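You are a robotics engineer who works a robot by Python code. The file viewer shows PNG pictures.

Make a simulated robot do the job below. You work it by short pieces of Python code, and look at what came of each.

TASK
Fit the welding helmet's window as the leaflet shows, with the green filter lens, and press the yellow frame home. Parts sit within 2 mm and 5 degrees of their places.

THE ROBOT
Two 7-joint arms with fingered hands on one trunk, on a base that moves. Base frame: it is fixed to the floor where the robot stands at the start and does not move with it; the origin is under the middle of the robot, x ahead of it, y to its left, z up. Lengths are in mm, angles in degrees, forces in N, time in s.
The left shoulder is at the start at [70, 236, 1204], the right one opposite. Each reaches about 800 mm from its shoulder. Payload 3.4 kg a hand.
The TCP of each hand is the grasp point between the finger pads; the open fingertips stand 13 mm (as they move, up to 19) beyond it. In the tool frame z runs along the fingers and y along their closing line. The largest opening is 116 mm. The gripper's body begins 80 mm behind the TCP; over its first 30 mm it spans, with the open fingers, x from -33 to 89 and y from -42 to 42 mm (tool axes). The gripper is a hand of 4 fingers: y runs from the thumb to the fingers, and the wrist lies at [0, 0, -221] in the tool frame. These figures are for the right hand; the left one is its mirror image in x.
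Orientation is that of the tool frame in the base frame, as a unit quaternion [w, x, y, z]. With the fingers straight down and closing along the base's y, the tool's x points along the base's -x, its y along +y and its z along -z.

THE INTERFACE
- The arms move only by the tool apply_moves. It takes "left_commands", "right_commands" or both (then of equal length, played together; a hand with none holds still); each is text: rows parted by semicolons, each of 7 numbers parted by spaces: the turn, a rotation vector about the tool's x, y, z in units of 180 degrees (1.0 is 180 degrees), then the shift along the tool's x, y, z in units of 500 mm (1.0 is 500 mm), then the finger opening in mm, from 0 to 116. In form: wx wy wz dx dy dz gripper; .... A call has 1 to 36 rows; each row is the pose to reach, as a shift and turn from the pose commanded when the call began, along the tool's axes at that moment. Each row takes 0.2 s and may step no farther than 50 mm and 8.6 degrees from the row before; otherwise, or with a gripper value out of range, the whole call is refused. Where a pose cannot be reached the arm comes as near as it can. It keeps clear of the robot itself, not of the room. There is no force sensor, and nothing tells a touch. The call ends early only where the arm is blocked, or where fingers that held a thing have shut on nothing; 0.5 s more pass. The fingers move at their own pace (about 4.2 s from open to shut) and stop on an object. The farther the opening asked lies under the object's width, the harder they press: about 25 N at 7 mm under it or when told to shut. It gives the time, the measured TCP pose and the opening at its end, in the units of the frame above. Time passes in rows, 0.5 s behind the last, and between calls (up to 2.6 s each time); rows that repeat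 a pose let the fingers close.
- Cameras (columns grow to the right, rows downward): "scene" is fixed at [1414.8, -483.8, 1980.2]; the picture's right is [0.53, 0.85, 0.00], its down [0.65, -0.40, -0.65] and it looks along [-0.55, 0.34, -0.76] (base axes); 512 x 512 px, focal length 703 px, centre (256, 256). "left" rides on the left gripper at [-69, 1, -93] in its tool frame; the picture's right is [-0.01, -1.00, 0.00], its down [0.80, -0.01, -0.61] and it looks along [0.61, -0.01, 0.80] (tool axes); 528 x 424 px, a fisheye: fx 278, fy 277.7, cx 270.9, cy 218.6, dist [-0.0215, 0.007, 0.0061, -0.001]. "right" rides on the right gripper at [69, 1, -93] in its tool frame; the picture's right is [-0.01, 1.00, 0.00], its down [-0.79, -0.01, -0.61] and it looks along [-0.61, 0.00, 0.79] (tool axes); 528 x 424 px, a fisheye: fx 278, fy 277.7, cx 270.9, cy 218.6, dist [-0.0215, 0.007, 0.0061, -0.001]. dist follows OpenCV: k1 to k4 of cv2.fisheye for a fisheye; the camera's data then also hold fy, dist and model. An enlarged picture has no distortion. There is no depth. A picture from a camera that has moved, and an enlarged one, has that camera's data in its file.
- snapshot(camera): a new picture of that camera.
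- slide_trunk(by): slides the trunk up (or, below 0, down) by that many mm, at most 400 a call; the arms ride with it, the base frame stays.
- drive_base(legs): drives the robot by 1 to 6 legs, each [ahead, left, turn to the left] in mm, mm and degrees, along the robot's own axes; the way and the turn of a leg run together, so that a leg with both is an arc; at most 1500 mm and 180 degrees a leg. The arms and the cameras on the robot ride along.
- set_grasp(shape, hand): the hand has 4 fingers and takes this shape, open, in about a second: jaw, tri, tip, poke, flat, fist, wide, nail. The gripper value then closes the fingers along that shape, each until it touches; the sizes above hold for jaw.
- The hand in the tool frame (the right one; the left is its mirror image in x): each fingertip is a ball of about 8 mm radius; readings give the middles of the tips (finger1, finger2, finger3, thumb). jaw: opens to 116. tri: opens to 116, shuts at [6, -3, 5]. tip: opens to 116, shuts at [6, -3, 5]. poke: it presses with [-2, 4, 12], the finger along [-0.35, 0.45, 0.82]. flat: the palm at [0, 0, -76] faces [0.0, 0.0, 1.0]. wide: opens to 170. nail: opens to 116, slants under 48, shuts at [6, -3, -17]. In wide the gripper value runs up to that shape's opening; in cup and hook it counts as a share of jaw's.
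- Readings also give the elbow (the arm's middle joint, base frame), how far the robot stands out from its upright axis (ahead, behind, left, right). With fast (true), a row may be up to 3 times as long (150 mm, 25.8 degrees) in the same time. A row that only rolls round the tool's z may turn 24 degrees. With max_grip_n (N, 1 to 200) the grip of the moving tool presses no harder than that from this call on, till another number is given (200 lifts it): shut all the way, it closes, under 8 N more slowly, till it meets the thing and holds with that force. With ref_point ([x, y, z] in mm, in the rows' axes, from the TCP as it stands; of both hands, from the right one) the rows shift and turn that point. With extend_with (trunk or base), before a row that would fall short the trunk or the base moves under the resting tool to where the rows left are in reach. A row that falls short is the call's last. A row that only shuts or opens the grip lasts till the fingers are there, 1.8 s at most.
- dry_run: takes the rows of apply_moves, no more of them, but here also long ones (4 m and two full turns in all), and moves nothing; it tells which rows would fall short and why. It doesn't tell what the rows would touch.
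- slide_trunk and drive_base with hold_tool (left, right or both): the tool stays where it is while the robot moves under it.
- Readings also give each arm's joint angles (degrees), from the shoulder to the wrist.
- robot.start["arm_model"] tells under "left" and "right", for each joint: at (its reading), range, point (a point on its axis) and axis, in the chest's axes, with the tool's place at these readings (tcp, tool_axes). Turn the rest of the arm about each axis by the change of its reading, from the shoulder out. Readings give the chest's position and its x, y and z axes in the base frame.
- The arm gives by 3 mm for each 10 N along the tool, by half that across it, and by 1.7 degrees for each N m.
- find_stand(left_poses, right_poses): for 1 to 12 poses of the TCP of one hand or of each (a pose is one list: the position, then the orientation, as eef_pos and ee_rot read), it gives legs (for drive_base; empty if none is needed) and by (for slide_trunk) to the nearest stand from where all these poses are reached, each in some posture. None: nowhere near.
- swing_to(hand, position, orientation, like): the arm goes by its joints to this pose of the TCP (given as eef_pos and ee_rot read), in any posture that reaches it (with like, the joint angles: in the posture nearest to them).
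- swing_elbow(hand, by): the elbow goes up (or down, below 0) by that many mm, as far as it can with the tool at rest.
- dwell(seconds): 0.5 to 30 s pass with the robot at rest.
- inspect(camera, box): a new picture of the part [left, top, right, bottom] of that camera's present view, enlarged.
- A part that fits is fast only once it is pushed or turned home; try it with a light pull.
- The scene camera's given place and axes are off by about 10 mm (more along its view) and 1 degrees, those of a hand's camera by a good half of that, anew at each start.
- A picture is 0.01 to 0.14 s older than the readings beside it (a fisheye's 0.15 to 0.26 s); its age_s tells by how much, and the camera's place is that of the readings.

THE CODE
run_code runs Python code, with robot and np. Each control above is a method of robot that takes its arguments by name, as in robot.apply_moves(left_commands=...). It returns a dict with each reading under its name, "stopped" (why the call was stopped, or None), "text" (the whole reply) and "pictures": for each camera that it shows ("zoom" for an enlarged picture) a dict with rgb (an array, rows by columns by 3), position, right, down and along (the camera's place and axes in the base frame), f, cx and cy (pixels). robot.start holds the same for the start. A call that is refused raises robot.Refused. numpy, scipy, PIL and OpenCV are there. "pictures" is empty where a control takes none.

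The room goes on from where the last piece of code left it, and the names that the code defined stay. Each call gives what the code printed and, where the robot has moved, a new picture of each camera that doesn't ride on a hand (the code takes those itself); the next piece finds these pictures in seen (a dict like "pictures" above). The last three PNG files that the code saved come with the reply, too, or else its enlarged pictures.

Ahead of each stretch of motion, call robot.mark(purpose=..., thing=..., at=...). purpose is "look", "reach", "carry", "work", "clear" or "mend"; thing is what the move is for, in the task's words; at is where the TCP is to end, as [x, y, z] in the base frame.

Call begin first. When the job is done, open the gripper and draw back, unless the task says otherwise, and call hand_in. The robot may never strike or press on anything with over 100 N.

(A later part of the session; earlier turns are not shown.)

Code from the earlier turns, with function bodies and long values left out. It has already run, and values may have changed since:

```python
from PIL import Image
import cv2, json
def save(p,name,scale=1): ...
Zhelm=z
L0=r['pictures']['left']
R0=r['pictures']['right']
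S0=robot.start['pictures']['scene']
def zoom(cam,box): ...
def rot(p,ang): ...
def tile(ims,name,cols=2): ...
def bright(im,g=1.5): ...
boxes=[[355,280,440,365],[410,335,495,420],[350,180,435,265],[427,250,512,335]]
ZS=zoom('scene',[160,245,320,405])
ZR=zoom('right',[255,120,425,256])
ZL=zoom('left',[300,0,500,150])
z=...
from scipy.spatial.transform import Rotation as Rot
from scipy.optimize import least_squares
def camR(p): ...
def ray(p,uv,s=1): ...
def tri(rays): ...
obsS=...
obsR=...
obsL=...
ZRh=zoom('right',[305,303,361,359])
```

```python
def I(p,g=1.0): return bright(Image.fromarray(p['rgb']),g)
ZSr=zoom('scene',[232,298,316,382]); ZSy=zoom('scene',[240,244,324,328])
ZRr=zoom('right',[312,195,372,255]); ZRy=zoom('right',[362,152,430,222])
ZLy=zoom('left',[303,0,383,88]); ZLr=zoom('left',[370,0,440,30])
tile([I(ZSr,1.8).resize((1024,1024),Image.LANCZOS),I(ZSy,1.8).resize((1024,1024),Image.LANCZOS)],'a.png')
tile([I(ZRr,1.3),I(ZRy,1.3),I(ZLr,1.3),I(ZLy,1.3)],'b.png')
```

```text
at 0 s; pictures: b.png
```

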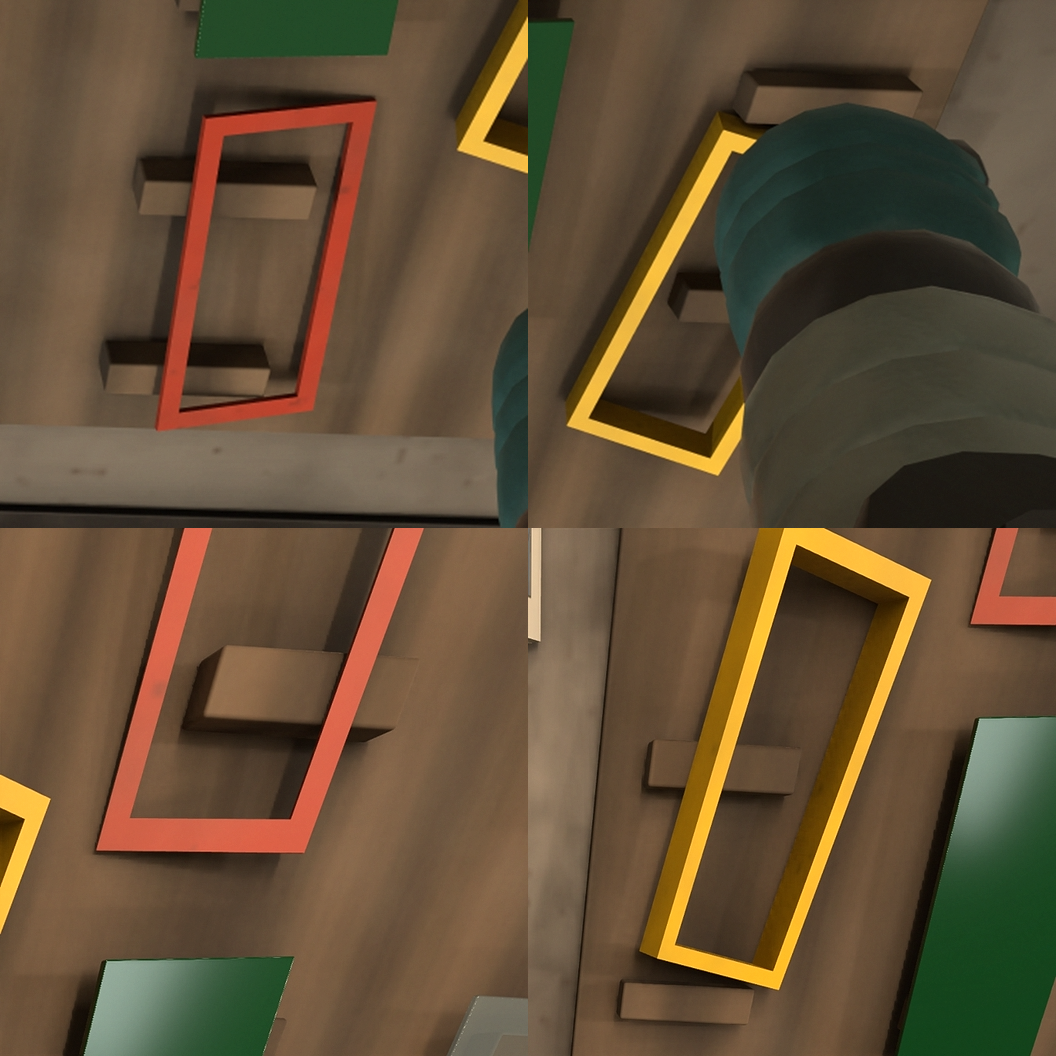

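View /workdir/runs/start0/a.png

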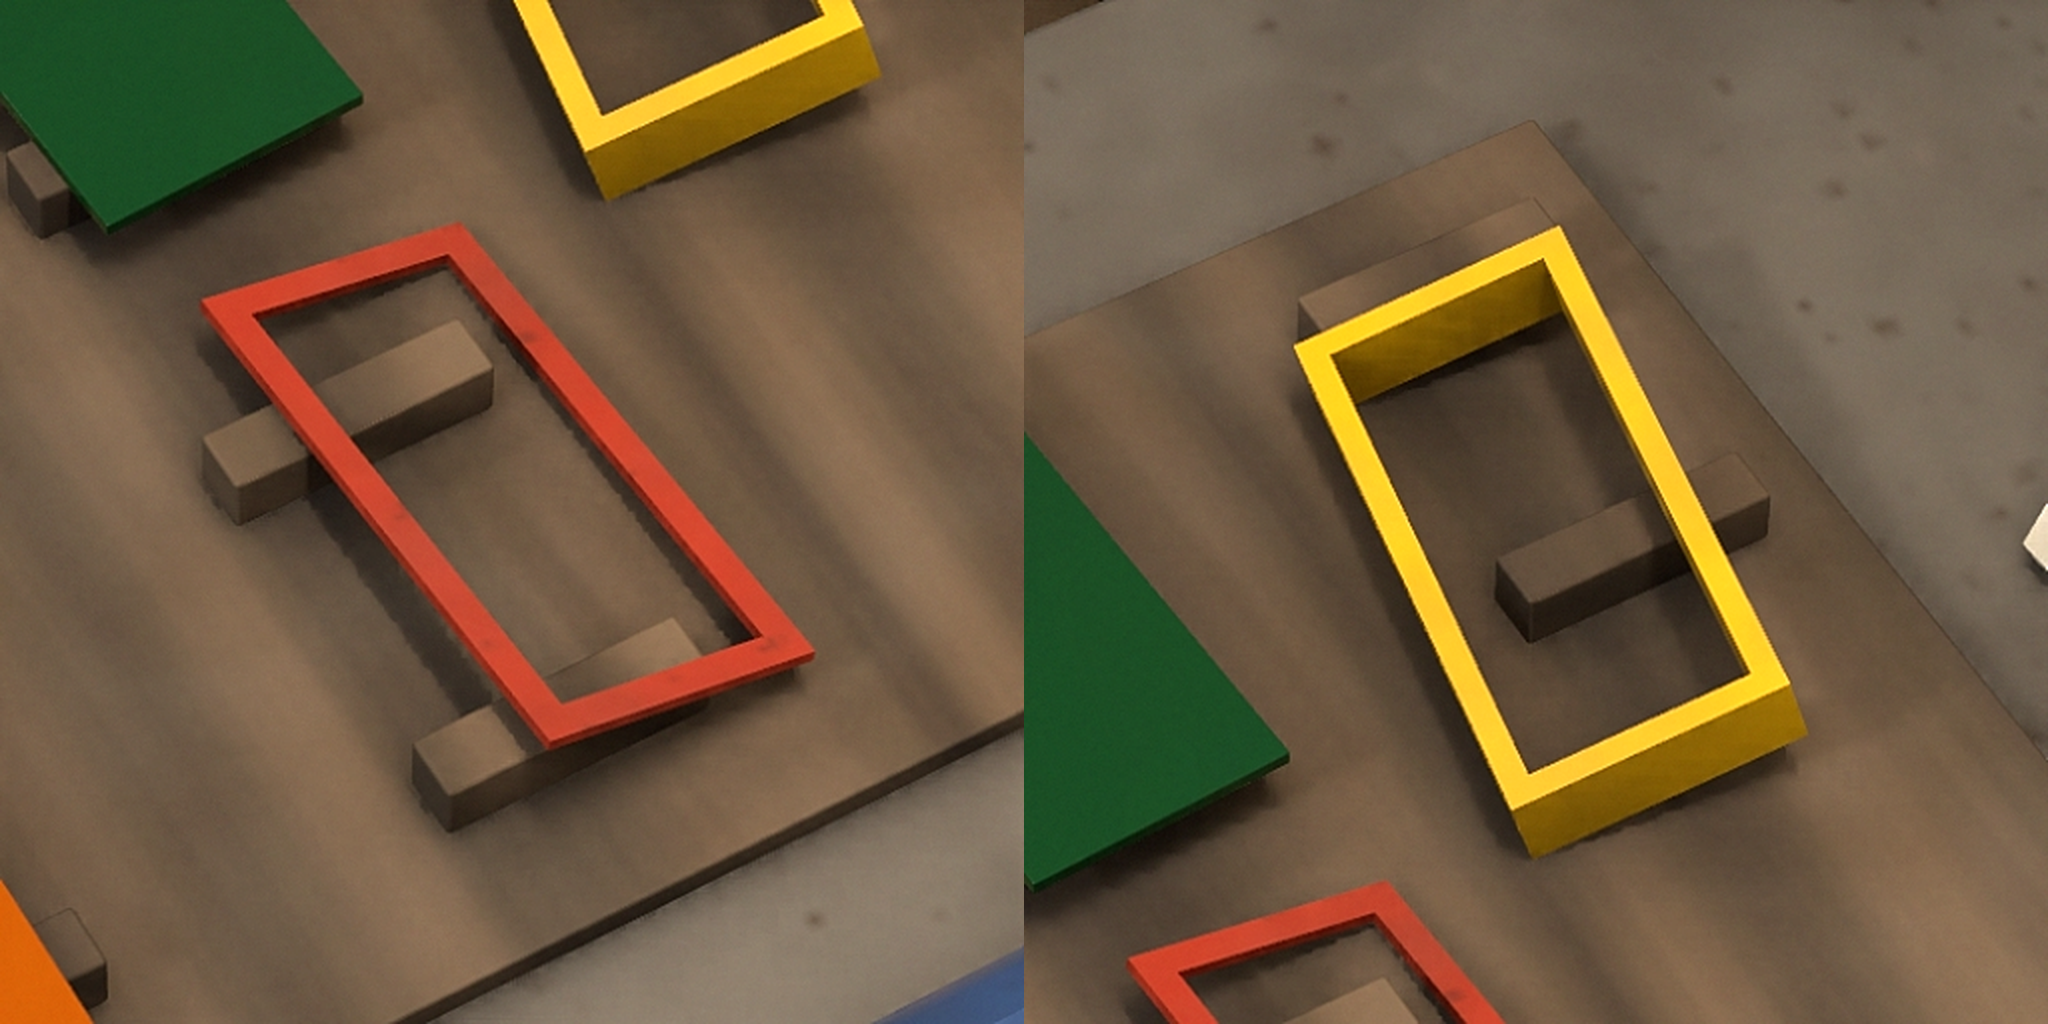

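```python
hS=dict(ht00=(133,296),ht01=(451,130),ht10=(559,881),ht11=(889,697),hb00=(122,345),hi11=(767,709),hn01=(605,328),hn11=(724,483))
hR=dict(ht00=(328,314),ht01=(751,323),ht10=(219,720),ht11=(599,728),hb00=(310,213),hi11=(525,613),hn01=(693,484),hn11=(649,592))
views=[('scene',ZS,obsS),('right',ZR,obsR),('left',ZL,obsL),('scene',Zhelm,hS),('right',ZRh,hR)]
def cam_pose(p,e):
    R=camR(p); return np.array(p['position'],float)+R@e[3:6], R@Rot.from_rotvec(np.radians(e[:3])).as_matrix()
def proj(p,e,X):
    o,R=cam_pose(p,e); c=(np.atleast_2d(X)-o)@R
    return np.stack([p['f']*c[:,0]/c[:,2]+p['cx'],p['f']*c[:,1]/c[:,2]+p['cy']],1)
keys=[k for k in sorted(set().union(*[set(v[2]) for v in views])) if sum(k in v[2] for v in views)>1]
X0=np.array([tri([ray(z,o[k],2) for c,z,o in views if k in o])[0] for k in keys])
ci={'scene':0,'right':1,'left':2}
def res(x):
    E=x[:18].reshape(3,6); X=x[18:].reshape(-1,3); r=[]
    for c,z,o in views:
        ks=[k for k in o if k in keys]
        r+=list(((proj(z,E[ci[c]],X[[keys.index(k) for k in ks]])-np.array([o[k] for k in ks])/2)/0.6).ravel())
    r+=list(E[0]/np.array([.7,.7,.7,7,7,14]))+list(E[1]/np.array([.4,.4,.4,4,4,6]))+list(E[2]/np.array([.4,.4,.4,4,4,6]))
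    for pre in ('g','c','o','ht'):
        zz=np.array([X[keys.index(pre+s)][2] for s in ('00','01','10','11')]); r+=list((zz-zz.mean())/0.3)
    r.append((np.mean([X[keys.index('g'+s)][2]-X[keys.index('o'+s)][2] for s in ('00','01','10','11')]))/0.15)
    return np.array(r)
s=least_squares(res,np.r_[np.zeros(18),X0.ravel()],loss='soft_l1')
E0=s.x[:18].reshape(3,6); XX=dict(zip(keys,s.x[18:].reshape(-1,3))); print(E0, np.sqrt(np.mean(s.fun**2)))
for k in keys: print(k,XX[k])
for pre in ('g','c','o','r','y','ht'):
    a,b,c,d=[XX[pre+s_] for s_ in ('00','01','10','11')]
    print(pre,(a+b+c+d)/4,np.linalg.norm(c-a),np.linalg.norm(d-b),np.linalg.norm(b-a),np.linalg.norm(d-c))
def onz(p,e,uv,z,s=1):
    o,R=cam_pose(p,e); d=R@np.array([(uv[0]/s-p['cx'])/p['f'],(uv[1]/s-p['cy'])/p['f'],1]); return o+d*(z-o[2])/d[2]
zt=XX['b10'][2]-3
for uv in [(128,292),(250,510),(375,192),(322,289),(466,439)]: print('table',onz(S0,E0[0],uv,zt))
for uv in [(187,473),(130,378),(80,310)]: print('floor',onz(S0,E0[0],uv,0))
```

```text
[[ 1.51 -0.09 -0.06 -3.71  3.36 -2.07]
 [ 0.69 -0.14 -0.68  2.73  0.35 -2.03]
 [ 0.44  0.21  0.08  0.92 -0.26  0.61]] 0.5530397200713835
b00 [ 541.76 -190.2   822.91]
b01 [552.36 109.06 823.62]
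b10 [ 806.47 -199.25  823.74]
c00 [ 547.31 -164.92  837.16]
c01 [ 548.64 -113.88  837.2 ]
c10 [ 654.89 -168.26  837.23]
c11 [ 656.22 -117.77  837.23]
g00 [556.13 -65.02 838.63]
g01 [554.79 -14.37 838.92]
g10 [663.78 -62.21 838.87]
g11 [662.74 -11.51 838.73]
hb00 [926.8  -65.85 932.35]
hi11 [1037.92  -17.37  935.8 ]
hn01 [973.77  -2.73 949.15]
hn11 [1006.93   -4.02  948.84]
ht00 [927.78 -65.51 948.81]
ht01 [929.37  -1.36 948.83]
ht10 [1049.14  -69.7   948.87]
ht11 [1051.08   -5.4   948.73]
o00 [ 692.06 -190.52  838.65]
o01 [ 693.13 -140.12  838.8 ]
o10 [ 799.48 -193.94  838.85]
o11 [ 801.03 -143.75  838.82]
r00 [684.53 -56.81 837.48]
r01 [686.2   -6.81 826.07]
r10 [792.02 -57.71 846.31]
r11 [793.8   -8.14 834.81]
y00 [586.98  36.47 839.64]
y01 [598.29  83.71 854.36]
y10 [692.92  13.87 839.42]
y11 [702.98  61.41 853.91]
g [609.36 -38.28 838.79] 107.69572617007178 107.98610597917408 50.66728568062115 50.704571109098794
c [ 601.76 -141.21  837.21] 107.63156759838016 107.65188142694818 51.05892403635811 50.50763586497655
o [ 746.43 -167.08  838.78] 107.47558335486762 107.96598591198324 50.41374935835528 50.210576214431526
r [739.14 -32.37 836.17] 107.85358006759084 107.96699088673783 51.31596582600157 50.91814291527408
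y [645.29  48.86 846.83] 108.32165613467754 107.03992589999005 50.75344773618983 50.700949166922854
ht [989.34 -35.49 948.81] 121.43765989704971 121.77557485954813 64.17090403523015 64.33194276466878
table [ 470.53 -226.3   820.74]
table [1007.75 -250.    820.74]
table [498.91 412.92 820.74]
table [679.71 128.78 820.74]
table [1100.57  147.78  820.74]
floor [ 525.25 -181.89    0.  ]
floor [ 136.53 -187.3     0.  ]
floor [-213.28 -219.71    0.  ]
at 0 s; pictures: none, as the robot has not moved
```

```python
def projfish(p,e,X):
    o,R=cam_pose(p,e); c=(np.atleast_2d(X)-o)@R
    r=np.hypot(c[:,0],c[:,1]); th=np.arctan2(r,c[:,2]); k=p['dist']
    td=th*(1+k[0]*th**2+k[1]*th**4+k[2]*th**6+k[3]*th**8)
    return np.stack([p['f']*td*c[:,0]/r+p['cx'],p['fy']*td*c[:,1]/r+p['cy']],1),th
xs=np.arange(2200,-600,-5.); ys=np.arange(600,-1600,-5.)
G=np.array([[x,y,0] for x in xs for y in ys])
ims=[]
for p,e in ((R0,E0[1]),(L0,E0[2])):
    uv,th=projfish(p,e,G); uv[th>1.3]=-10
    im=cv2.remap(p['rgb'],uv[:,0].reshape(len(xs),-1).astype(np.float32),uv[:,1].reshape(len(xs),-1).astype(np.float32),cv2.INTER_LINEAR)
    for x in range(-500,2200,500): cv2.line(im,(0,int((2200-x)/5)),(440,int((2200-x)/5)),(255,255,0),1); cv2.putText(im,str(x),(2,int((2200-x)/5)-2),0,0.4,(255,255,0))
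    for y in range(-1500,600,500): cv2.line(im,(int((600-y)/5),0),(int((600-y)/5),560),(255,255,0),1); cv2.putText(im,str(y),(int((600-y)/5),12),0,0.4,(255,255,0))
    ims.append(Image.fromarray(im))
tile(ims,'a.png')
save(zoom('right',[20,150,270,400]),'b.png',2)
q=[0,1,0,0]
print(robot.find_stand(left_poses=[[609,-38,840]+q,[602,-141,840]+q,[645,20,840]+q,[989,-35,945]+q,[989,-35,1000]+q])['text'])
q=[0,0,1,0]
print(robot.find_stand(right_poses=[[609,-38,840]+q,[602,-141,840]+q,[645,20,840]+q,[989,-35,945]+q,[989,-35,1000]+q])['text'])
import inspect as _i
print([m for m in dir(robot) if not m.startswith('_')])
```

```text
legs: [[600.0, -525.0, 0.0]]
by: 100.0
legs: [[225.0, 150.0, 0.0], [0.0, 0.0, 60.0]]
by: 0.0
['Refused', 'start']
at 0 s; pictures: scene, a.png, b.png
```

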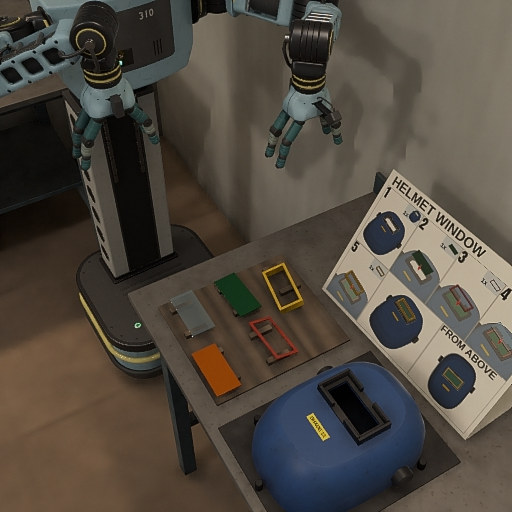

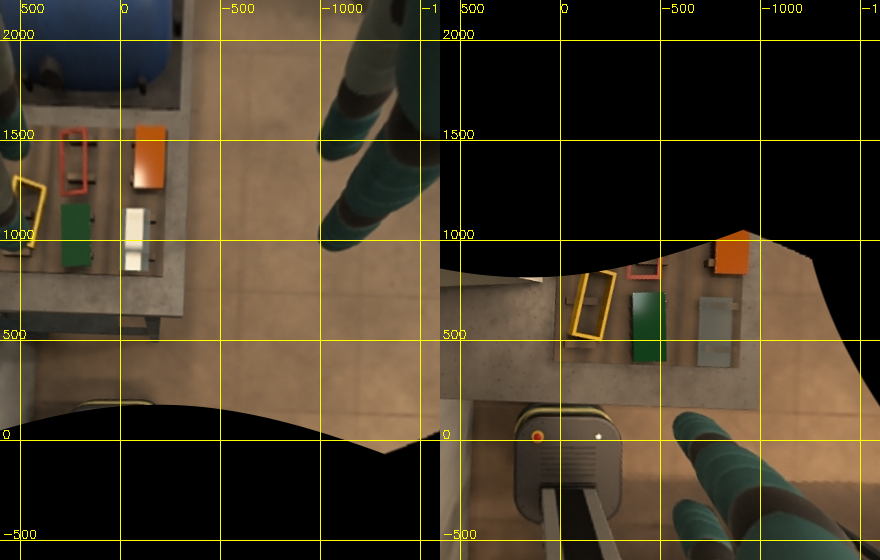

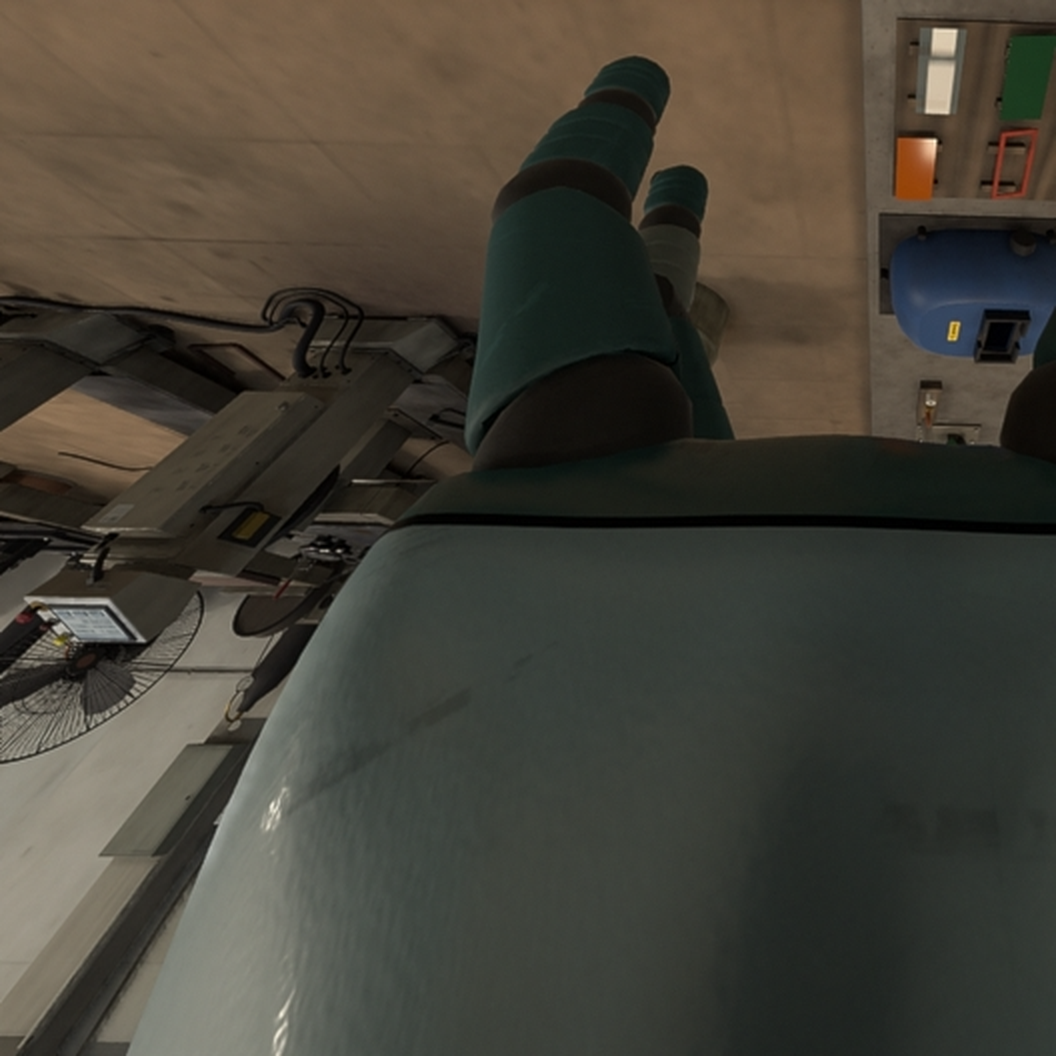

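```python
AM=robot.start['arm_model']['left']
def fk(q):
    R=np.eye(3); t=np.zeros(3); pts=[]
    for i in range(7):
        p=np.array(AM['point'][i]); a=np.array(AM['axis'][i]); a=a/np.linalg.norm(a)
        pts.append(R@p+t)
        Ri=Rot.from_rotvec(a*np.radians(q[i]-AM['at'][i])).as_matrix()
        t=t+R@(p-Ri@p); R=R@Ri
    return R@np.array(AM['tcp'])+t, R@np.array(AM['tool_axes']).T, pts
rng=np.array(AM['range']); qref=np.array(AM['at'])
def ik(P,Rw,stand,dz=0,q0=None):
    Rb=Rot.from_euler('z',stand[2],degrees=True).as_matrix(); c=np.array([stand[0],stand[1],1204.5+dz])+Rb@np.array([4,0,0])
    Pl=Rb.T@(np.array(P)-c); Rl=Rb.T@Rw
    q0=qref if q0 is None else q0
    def f(q):
        p,R,_=fk(q); return np.r_[p-Pl,np.degrees(Rot.from_matrix(R.T@Rl).as_rotvec())*5,(q-q0)[:6]*0.003]
    s=least_squares(f,np.clip(q0,rng[:,0]+1,rng[:,1]-1),bounds=(rng[:,0],rng[:,1]))
    return s.x,np.linalg.norm(s.fun[:6]),Rb@fk(s.x)[2][3]+c
def Rdown(yaw,roll=0,pitch=0):
    # left hand, tool x along world +x (camera on the -x side), fingers down
    return Rot.from_euler('ZYX',[yaw,pitch,roll],degrees=True).as_matrix()@np.diag([1.,-1,-1])
T=[('g',[609,-38,842],Rdown(1.5)),('g up',[609,-38,1000],Rdown(1.5)),('c',[602,-141,842],Rdown(-2)),('c up',[602,-141,1000],Rdown(-2)),('r',[739,-32,842],Rdown(0,12,-4.6)),('y',[645,49,845],Rdown(-12,-17)),('r',[739,-32,842],Rdown(0,-12.8,-4.6)),('y',[645,49,845],Rdown(-12,17)),('h',[989,-35,948],Rdown(-2)),('h up',[989,-35,1020],Rdown(-2))]
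for st in ([600,-560,0],[640,-600,20],[680,-620,30]):
    print(st)
    for n,P,Rw in T:
        q0=qref.copy(); q0[6]=70
        q,e,el=ik(P,Rw,st,0,q0); print(' ',n,q.round(0),round(e,1),el.round(0))
for uv,z in [((0,215),150),((80,190),150),((0,108),800),((62,92),800)]: print(onz(S0,E0[0],uv,z))
```

```text
[600, -560, 0]
  g [  55.  147. -120.  124.  -88.   33.   58.] 0.0 [ 485. -154. 1317.]
  g up [104. 147. -86. 116. -94. 115.  60.] 88.3 [ 462. -151. 1155.]
  c [  42.  147. -128.  143. -126.   20.   93.] 0.0 [ 512. -156. 1354.]
  c up [ 99. 147. -87. 144. -85. 115.  86.] 125.4 [ 459. -151. 1172.]
  r [  73.  138. -117.  131. -123.   48.   96.] 0.0 [ 487. -122. 1248.]
  y [  92.  135. -117.   86.  -82.   80.   27.] 0.0 [ 496. -112. 1185.]
  r [  86.  136. -117.  111.  -84.   64.   59.] 0.0 [ 489. -116. 1203.]
  y [  69.  147. -119.  119. -114.   36.   62.] 0.0 [ 464. -154. 1270.]
  h [ 80.  93. -87.  95. -90.  84.  91.] 0.0 [ 686.  -49. 1203.]
  h up [ 87.  93. -81.  95. -89.  96.  91.] 0.0 [ 686.  -49. 1208.]
[640, -600, 20]
  g [  79.  130. -113.  118.  -99.   59.   61.] 0.0 [ 401. -195. 1222.]
  g up [ 99. 140. -90. 125. -92.  99.  57.] 0.0 [ 380. -233. 1174.]
  c [  69.  139. -117.  139. -113.   52.   72.] 0.0 [ 386. -230. 1259.]
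  c up [104. 147. -90. 144. -90. 108.  65.] 28.4 [ 371. -262. 1152.]
  r [  73.  111. -107.  123. -118.   55.   93.] 0.0 [ 467. -129. 1218.]
  y [  76.  101. -108.   76.  -70.   75.   26.] 0.0 [ 505. -107. 1203.]
  r [  77.  105. -107.  101.  -77.   63.   59.] 0.0 [ 490. -114. 1206.]
  y [  79.  123. -112.  112. -114.   48.   58.] 0.0 [ 423. -168. 1218.]
  h [ 75.  62. -75.  78. -97.  90.  83.] 0.0 [ 689.  -88. 1172.]
  h up [ 82.  61. -72.  78. -96. 100.  83.] 0.0 [ 693.  -88. 1192.]
[680, -620, 30]
  g [  78.  117. -109.  112.  -97.   60.   57.] 0.0 [ 408. -209. 1216.]
  g up [ 95. 126. -90. 119. -91.  96.  55.] 0.0 [ 385. -242. 1192.]
  c [  72.  129. -113.  134. -109.   56.   67.] 0.0 [ 380. -254. 1239.]
  c up [ 98. 143. -90. 143. -90.  99.  58.] 0.0 [ 357. -316. 1175.]
  r [  71.  100. -102.  117. -115.   56.   87.] 0.0 [ 466. -154. 1206.]
  y [ 66.  87. -95.  66. -72.  79.  22.] 0.0 [ 519. -126. 1186.]
  r [ 71.  93. -98.  94. -76.  66.  55.] 0.0 [ 497. -136. 1196.]
  y [  76.  110. -108.  106. -110.   48.   54.] 0.0 [ 431. -183. 1212.]
  h [  76.   50.  -75.   70. -100.   92.   78.] 0.0 [ 696. -118. 1165.]
  h up [ 83.  49. -72.  70. -98. 100.  78.] 0.0 [ 700. -117. 1190.]
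[-660.96 -323.16  150.  ]
[-633.48  -19.29  150.  ]
[-338.6 -247.7  800. ]
[-320.01  -72.55  800.  ]
at 0 s; pictures: none, as the robot has not moved
```

```python
ZSg=zoom('scene',[196,252,280,336]); ZSc=zoom('scene',[151,271,235,355]); ZSo=zoom('scene',[174,328,258,412]); ZSh=zoom('scene',[312,365,396,449])
robot.mark(purpose='reach',thing='green filter lens',at=[609,-38,842])
r=robot.drive_base(legs=[[30,-640,45]]); print(r['text']); st=r
L1=robot.snapshot(camera='left')['pictures']['left']; save(L1,'a.png',2)
```

```text
t: 4.2
left_eef_pos: [558.7, -64.9, 1123.3]
left_ee_rot: [-0.001, -0.384, 0.923, 0.001]
left_finger_gap: 115.9
left_shape: jaw
left_fingertips: [[-19.7, 65.8, 4.8], [18.9, 66.5, 4.8], [19.5, -66.5, 5.8], [-18.8, -66.0, 5.6]]
left_joint angles: [95.1, 23.2, -70.3, 66.0, -94.7, 111.6, -47.3]
left_elbow: [271.4, -108.9, 1233.6]
right_eef_pos: [719.1, -373.8, 1190.7]
right_ee_rot: [0.0, -0.384, 0.923, 0.0]
right_finger_gap: 116.1
right_shape: jaw
right_fingertips: [[18.8, 66.1, 4.6], [-19.0, 66.1, 5.0], [-18.9, -65.8, 4.8], [18.9, -66.1, 5.2]]
right_joint angles: [107.4, 41.4, -74.8, 93.3, 106.0, -115.3, -32.8]
right_elbow: [746.4, -645.4, 1278.3]
trunk travel left (down, up): [-710.0, 230.0]
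robot x, y, heading: [266.3, -565.7, 45.4]
stands out: [657.0, 263.0, 393.0, 469.0]
chest position: [270.8, -564.2, 1203.3]
chest axes: [[0.7048, 0.7094, -0.0034], [-0.7094, 0.7048, 0.0007], [0.0029, 0.0019, 1.0]]
at 4 s; pictures: scene, a.png
```

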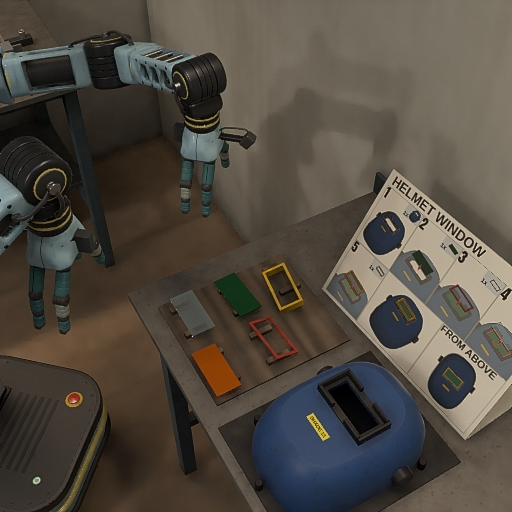

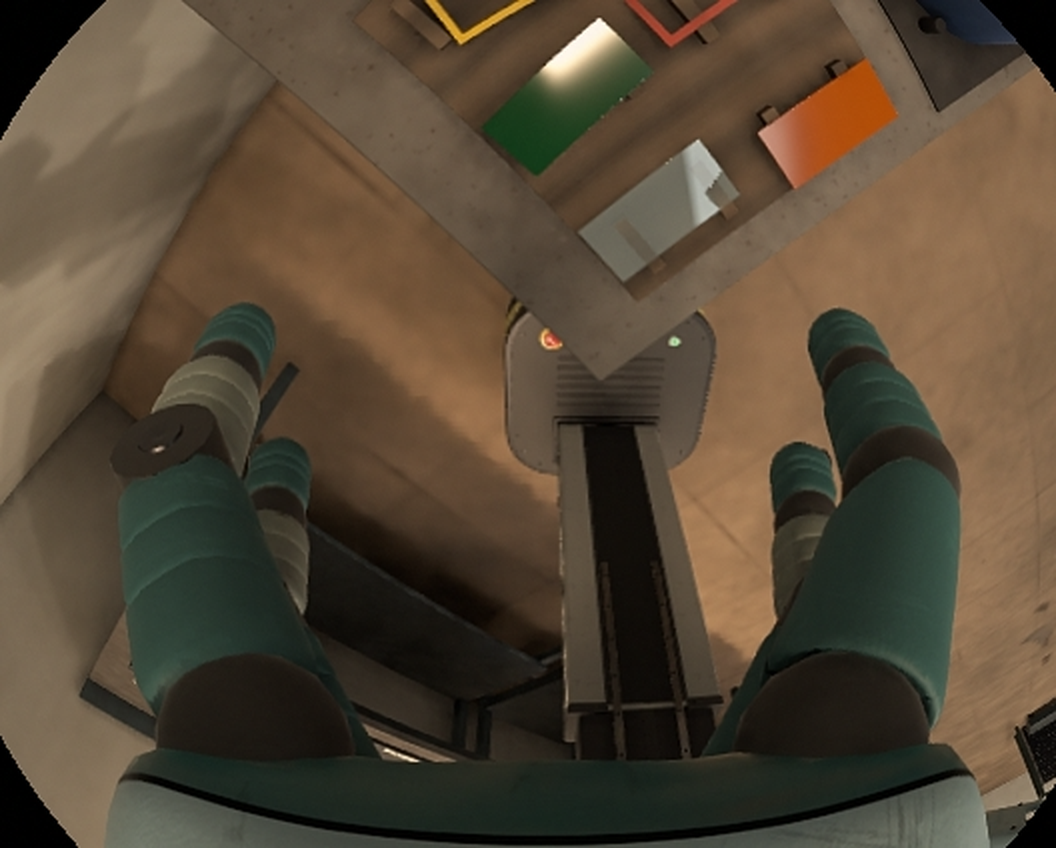

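```python
POSES=[]  # list of dict(cam, state, pics)
def shoot(name,boxes,cam='left'):
    d=dict(name=name,cam=cam,st={k:v for k,v in st.items() if k not in('pictures','text')},pics=[zoom(cam,b) for b in boxes]); POSES.append(d); return d
d=shoot('p1',[[230,0,335,100],[280,60,380,150],[365,15,460,105],[170,0,290,60],[300,0,400,40]])
tile([I(p) for p in d['pics']],'a.png',3)
stand=[735,-610,45.4]
for n,P,Rw in T:
    q0=qref.copy(); q0[6]=70
    q,e,el=ik(P,Rw,stand,0,q0); print(' ',n,q.round(0),round(e,1),el.round(0))
```

```text
g [  73.  100. -101.  109.  -97.   63.   56.] 0.0 [ 406. -216. 1205.]
  g up [ 90. 108. -87. 116. -89.  93.  54.] 0.0 [ 385. -244. 1206.]
  c [  72.  113. -107.  132. -109.   60.   65.] 0.0 [ 373. -266. 1222.]
  c up [ 94. 124. -89. 140. -88.  95.  59.] 0.0 [ 353. -315. 1196.]
  r [  68.   85.  -94.  114. -115.   60.   82.] 0.0 [ 459. -170. 1182.]
  y [ 63.  69. -80.  60. -84.  87.  21.] 0.0 [ 520. -142. 1153.]
  r [ 64.  76. -86.  90. -82.  73.  54.] 0.0 [ 492. -152. 1166.]
  y [  70.   93.  -98.  102. -110.   51.   51.] 0.0 [ 428. -193. 1197.]
  h [  78.   32.  -76.   64. -102.   93.   74.] 0.0 [ 702. -136. 1162.]
  h up [  85.   31.  -74.   64. -100.  100.   74.] 0.0 [ 705. -134. 1191.]
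at 4 s; pictures: a.png
```

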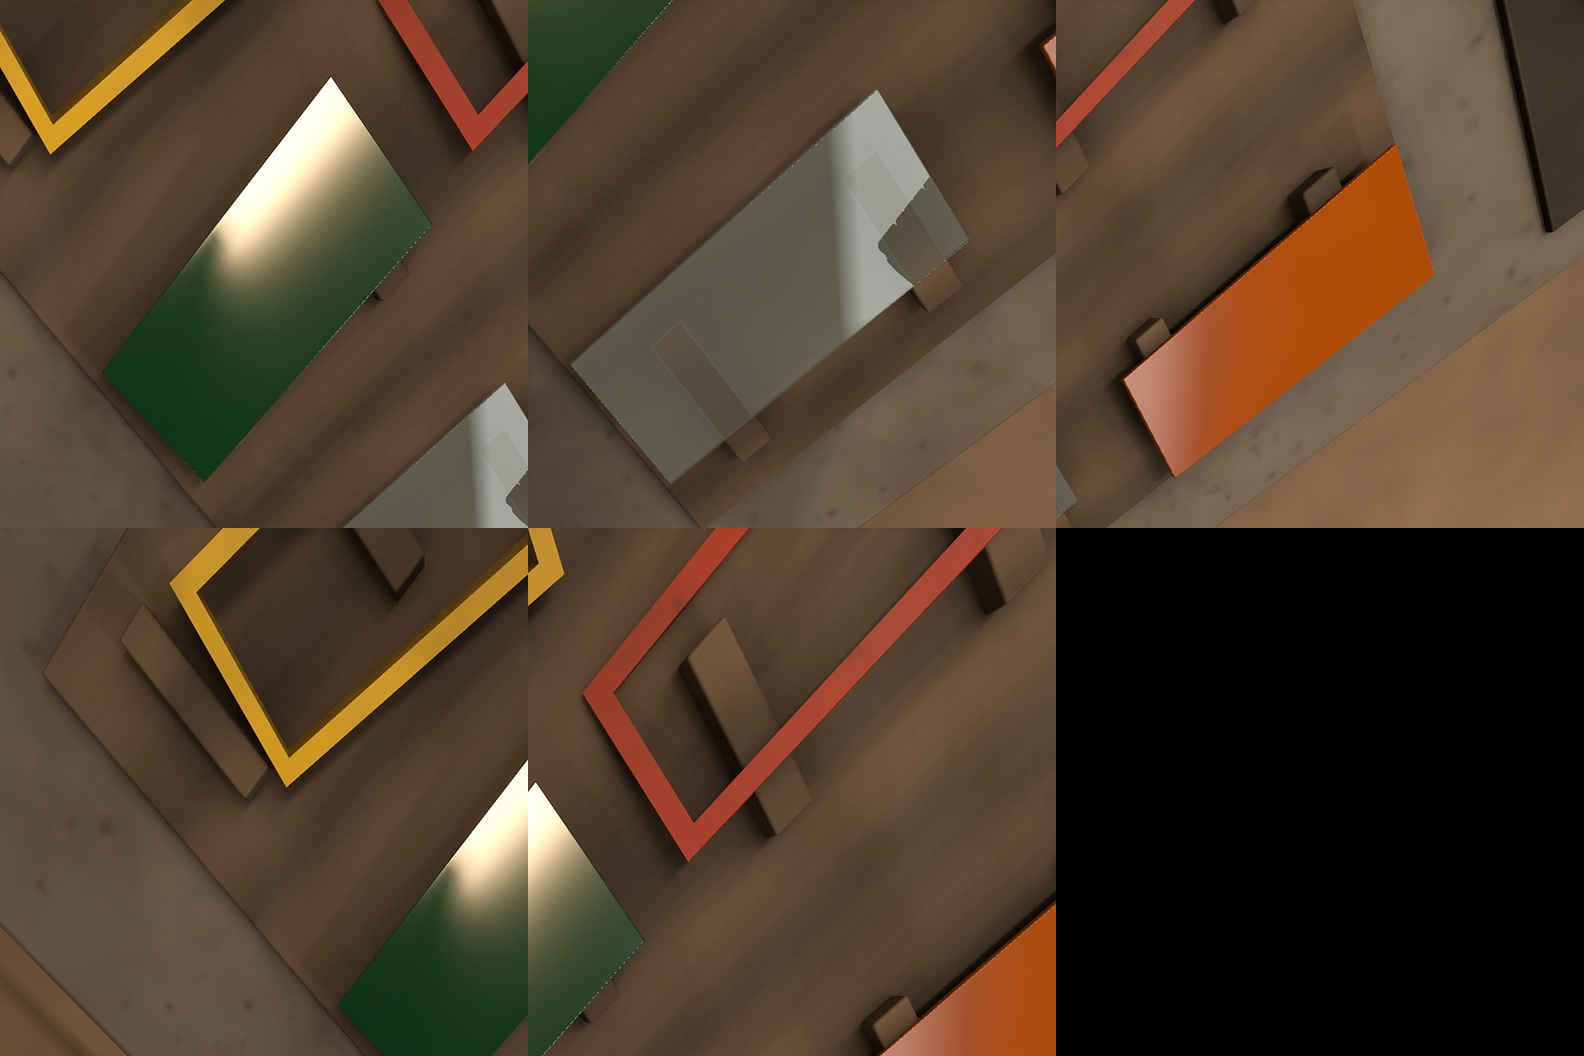

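```python
x,y,h=st['robot x, y, heading']; dv=Rot.from_euler('z',-h,degrees=True).apply([735-x,-618-y,0])
r=robot.drive_base(legs=[[float(dv[0]),float(dv[1]),0]]); print(r['stopped'],r['robot x, y, heading'])
r=robot.set_grasp(shape='tip',hand='left'); print(r['text']); st=r
L2=robot.snapshot(camera='left')['pictures']['left']; save(L2,'a.png',2)
```

```text
None [737.3, -614.9, 45.3]
t: 8.1
left_eef_pos: [1029.6, -114.2, 1123.2]
left_ee_rot: [-0.001, -0.384, 0.923, 0.0]
left_finger_gap: 115.9
left_shape: tip
left_fingertips: [[-19.7, 65.8, 4.8], [18.9, 66.5, 4.8], [19.5, -66.5, 5.8], [-18.8, -66.0, 5.6]]
left_joint angles: [95.1, 23.2, -70.3, 66.0, -94.7, 111.6, -47.3]
left_elbow: [747.0, -155.4, 1234.3]
right_eef_pos: [1189.3, -423.0, 1192.0]
right_ee_rot: [0.0, -0.384, 0.923, 0.0]
right_finger_gap: 116.1
right_shape: jaw
right_fingertips: [[18.8, 66.1, 4.6], [-19.0, 66.1, 5.0], [-18.9, -65.8, 4.8], [18.9, -66.1, 5.2]]
right_joint angles: [107.4, 41.4, -74.8, 93.3, 106.0, -115.3, -32.8]
right_elbow: [1217.8, -697.0, 1276.8]
trunk travel left (down, up): [-710.0, 230.0]
robot x, y, heading: [737.3, -614.9, 45.3]
stands out: [657.0, 263.0, 393.0, 468.0]
chest position: [742.3, -614.6, 1202.9]
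chest axes: [[0.705, 0.7092, -0.0034], [-0.7092, 0.705, 0.0004], [0.0027, 0.0022, 1.0]]
at 8 s; pictures: scene, a.png
```

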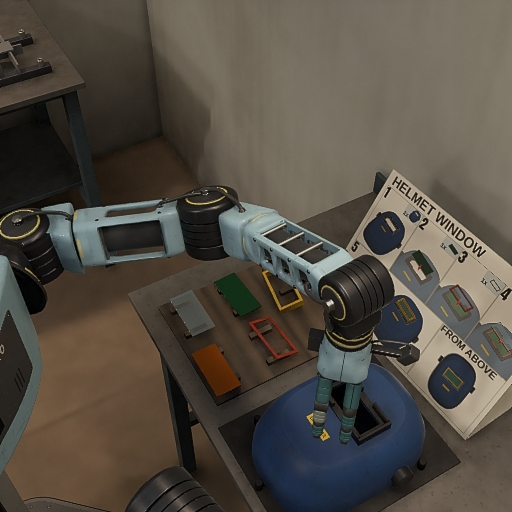

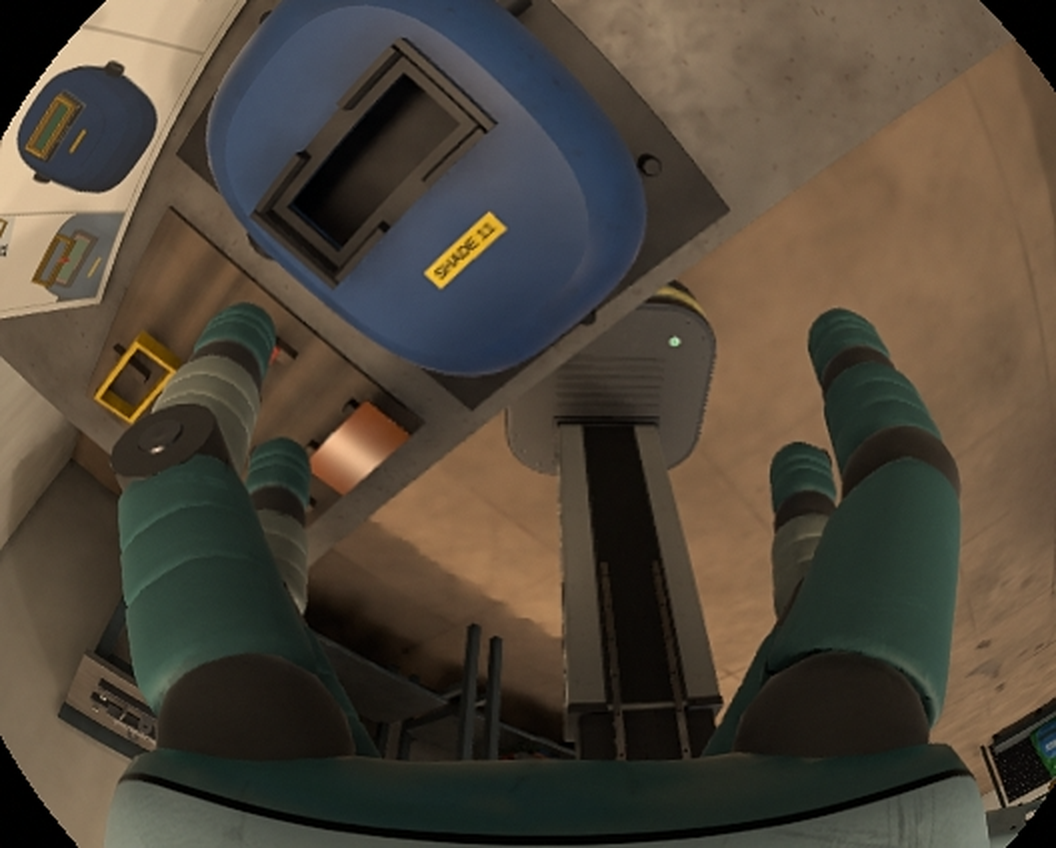

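```python
d=shoot('p2',[[120,12,255,150],[40,150,110,220],[145,190,215,255],[205,98,262,152]])
save(dict(rgb=np.asarray(I(d['pics'][0],1.7))),'a.png',2)
tile([I(p) for p in d['pics'][1:]]+[I(zoom('left',[5,35,60,90]))],'b.png',2)
save(dict(rgb=np.asarray(I(zoom('scene',[295,360,385,450]),1.8))),'c.png',2)
```

```text
at 8 s; pictures: a.png, b.png, c.png
```

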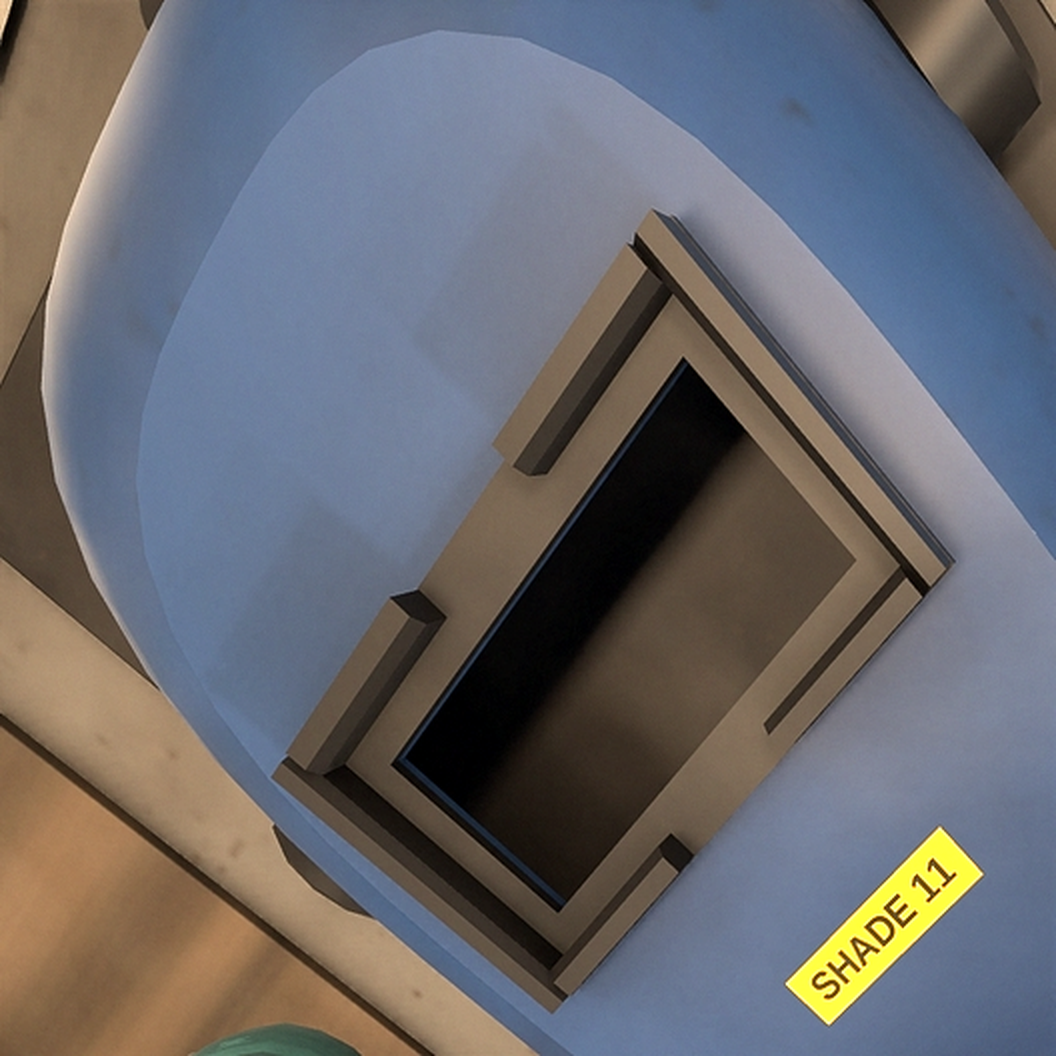

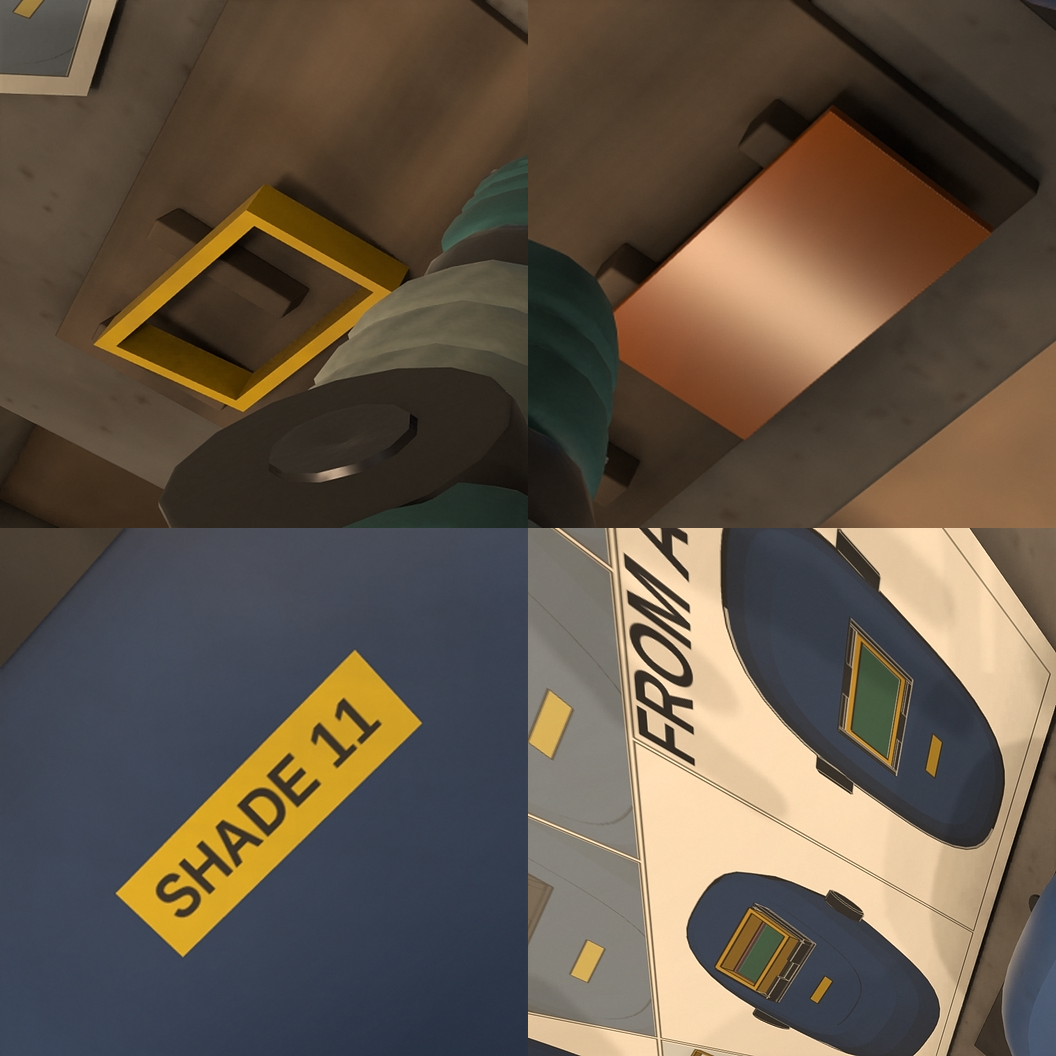

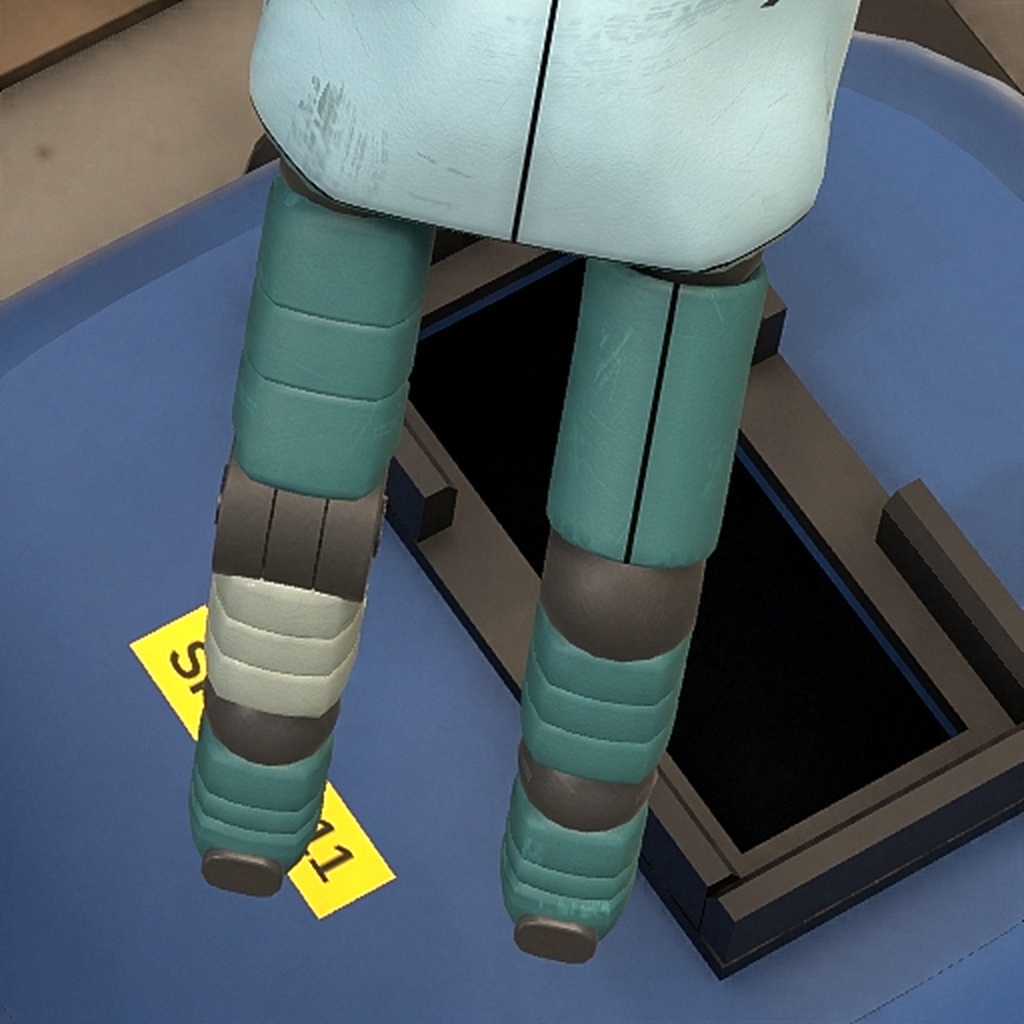

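```python
def q2R(q): return Rot.from_quat([q[1],q[2],q[3],q[0]]).as_matrix()
def meas(s=None):
    s=st if s is None else s
    return np.array(s['left_eef_pos'],float), q2R(s['left_ee_rot'])
def ypr(R): return Rot.from_matrix(R@np.diag([1.,-1,-1])).as_euler('ZYX',degrees=True)
cmdP,cmdR=meas(); cmdG=116.
def rows_text(rows):
    out=[]
    for P,R,g in rows:
        w=Rot.from_matrix(cmdR.T@R).as_rotvec()/np.pi; d=cmdR.T@(np.array(P)-cmdP)/500
        out.append(' '.join('%.6f'%v for v in list(w)+list(d))+' %.2f'%g)
    return '; '.join(out)
def plan(P,R=None,g=None,via=None,step=35,astep=7.5,nmin=2,rspan=(0,1)):
    # smooth path (Bezier through control points 'via') with eased speed
    R=cmdR if R is None else R; g=cmdG if g is None else g
    C=np.array([cmdP]+list(via or [])+[P],float)
    from scipy.special import comb
    t=np.linspace(0,1,400); n=len(C)-1
    B=sum(comb(n,i)*((t**i)*(1-t)**(n-i))[:,None]*C[i] for i in range(n+1))
    L=np.r_[0,np.cumsum(np.linalg.norm(np.diff(B,axis=0),axis=1))]+np.linspace(0,1e-6,400)
    rv=Rot.from_matrix(cmdR.T@R).as_rotvec()
    for N in range(nmin,37):
        v=np.minimum(np.minimum(np.arange(1,N+1),np.arange(N,0,-1))/3.,1); s=np.cumsum(v)/v.sum()
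        sr=np.clip((s-rspan[0])/(rspan[1]-rspan[0]),0,1)
        if np.diff(np.r_[0,s]).max()*L[-1]<=step and np.diff(np.r_[0,sr]).max()*np.degrees(np.linalg.norm(rv))<=astep: break
    return [(np.array([np.interp(a*L[-1],L,B[:,k]) for k in range(3)]),cmdR@Rot.from_rotvec(rv*b).as_matrix(),g) for a,b in zip(s,sr)]
LOG=[]
def run(rows,**kw):
    global cmdP,cmdR,cmdG,st
    r=robot.apply_moves(left_commands=rows_text(rows),**kw); st=r
    cmdP,cmdR,cmdG=np.array(rows[-1][0],float),rows[-1][1],rows[-1][2]
    P,R=meas(); LOG.append((cmdP,cmdR,cmdG,{k:v for k,v in r.items() if k!='pictures'}))
    print('t',r['t'],'stopped',r['stopped'],'| cmd',cmdP,ypr(cmdR),'| meas',P,ypr(R),'gap',r['left_finger_gap']); print(' tips',r['left_fingertips'],'q',r['left_joint angles'],'chest',r['chest position'])
    if r['stopped']: print(r['text'])
    return r
rows=plan([635,-40,950],Rdown(1.5),72,via=[[760,-55,1090]],step=45,astep=8.3)
print(len(rows)); dr=robot.dry_run(left_commands=rows_text(rows)); print(dr['text'])
```

```text
19
every row is in reach
left fingertips at the last pose, as now bent (base frame): [[617.0, -107.0, 945.0], [655.0, -106.0, 945.0], [652.0, 26.0, 945.0], [614.0, 25.0, 945.0]]
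at 8 s; pictures: scene
```

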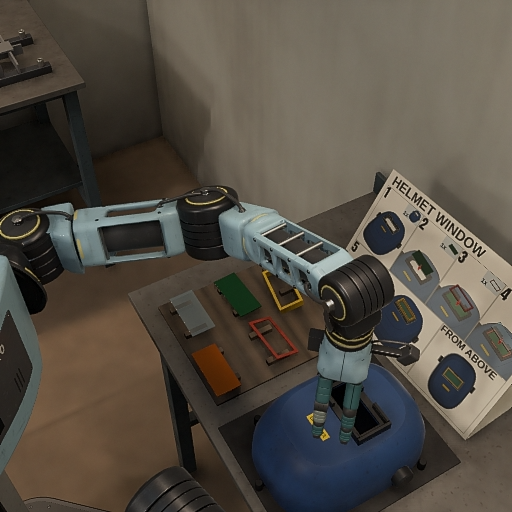

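```python
r=run(rows)
def snap(name='a.png',g=1.2):
    p=robot.snapshot(camera='left')['pictures']['left']; I(p,g).resize((1056,848),Image.LANCZOS).save(name); return p
L3=snap()
```

```text
t 13.1 stopped None | cmd [635. -40. 950.] [1.5 0.  0. ] | meas [634.3 -40.  950.2] [ 1.26 -0.11 -0.12] gap 72.7
 tips [[-19.0, 44.1, 4.6], [18.6, 44.2, 5.2], [19.6, -44.2, 3.1], [-19.0, -44.6, 5.2]] q [86.8, 104.2, -92.5, 114.9, -91.5, 84.4, 56.7] chest [740.2, -613.7, 1201.0]
at 13 s; pictures: scene, a.png
```

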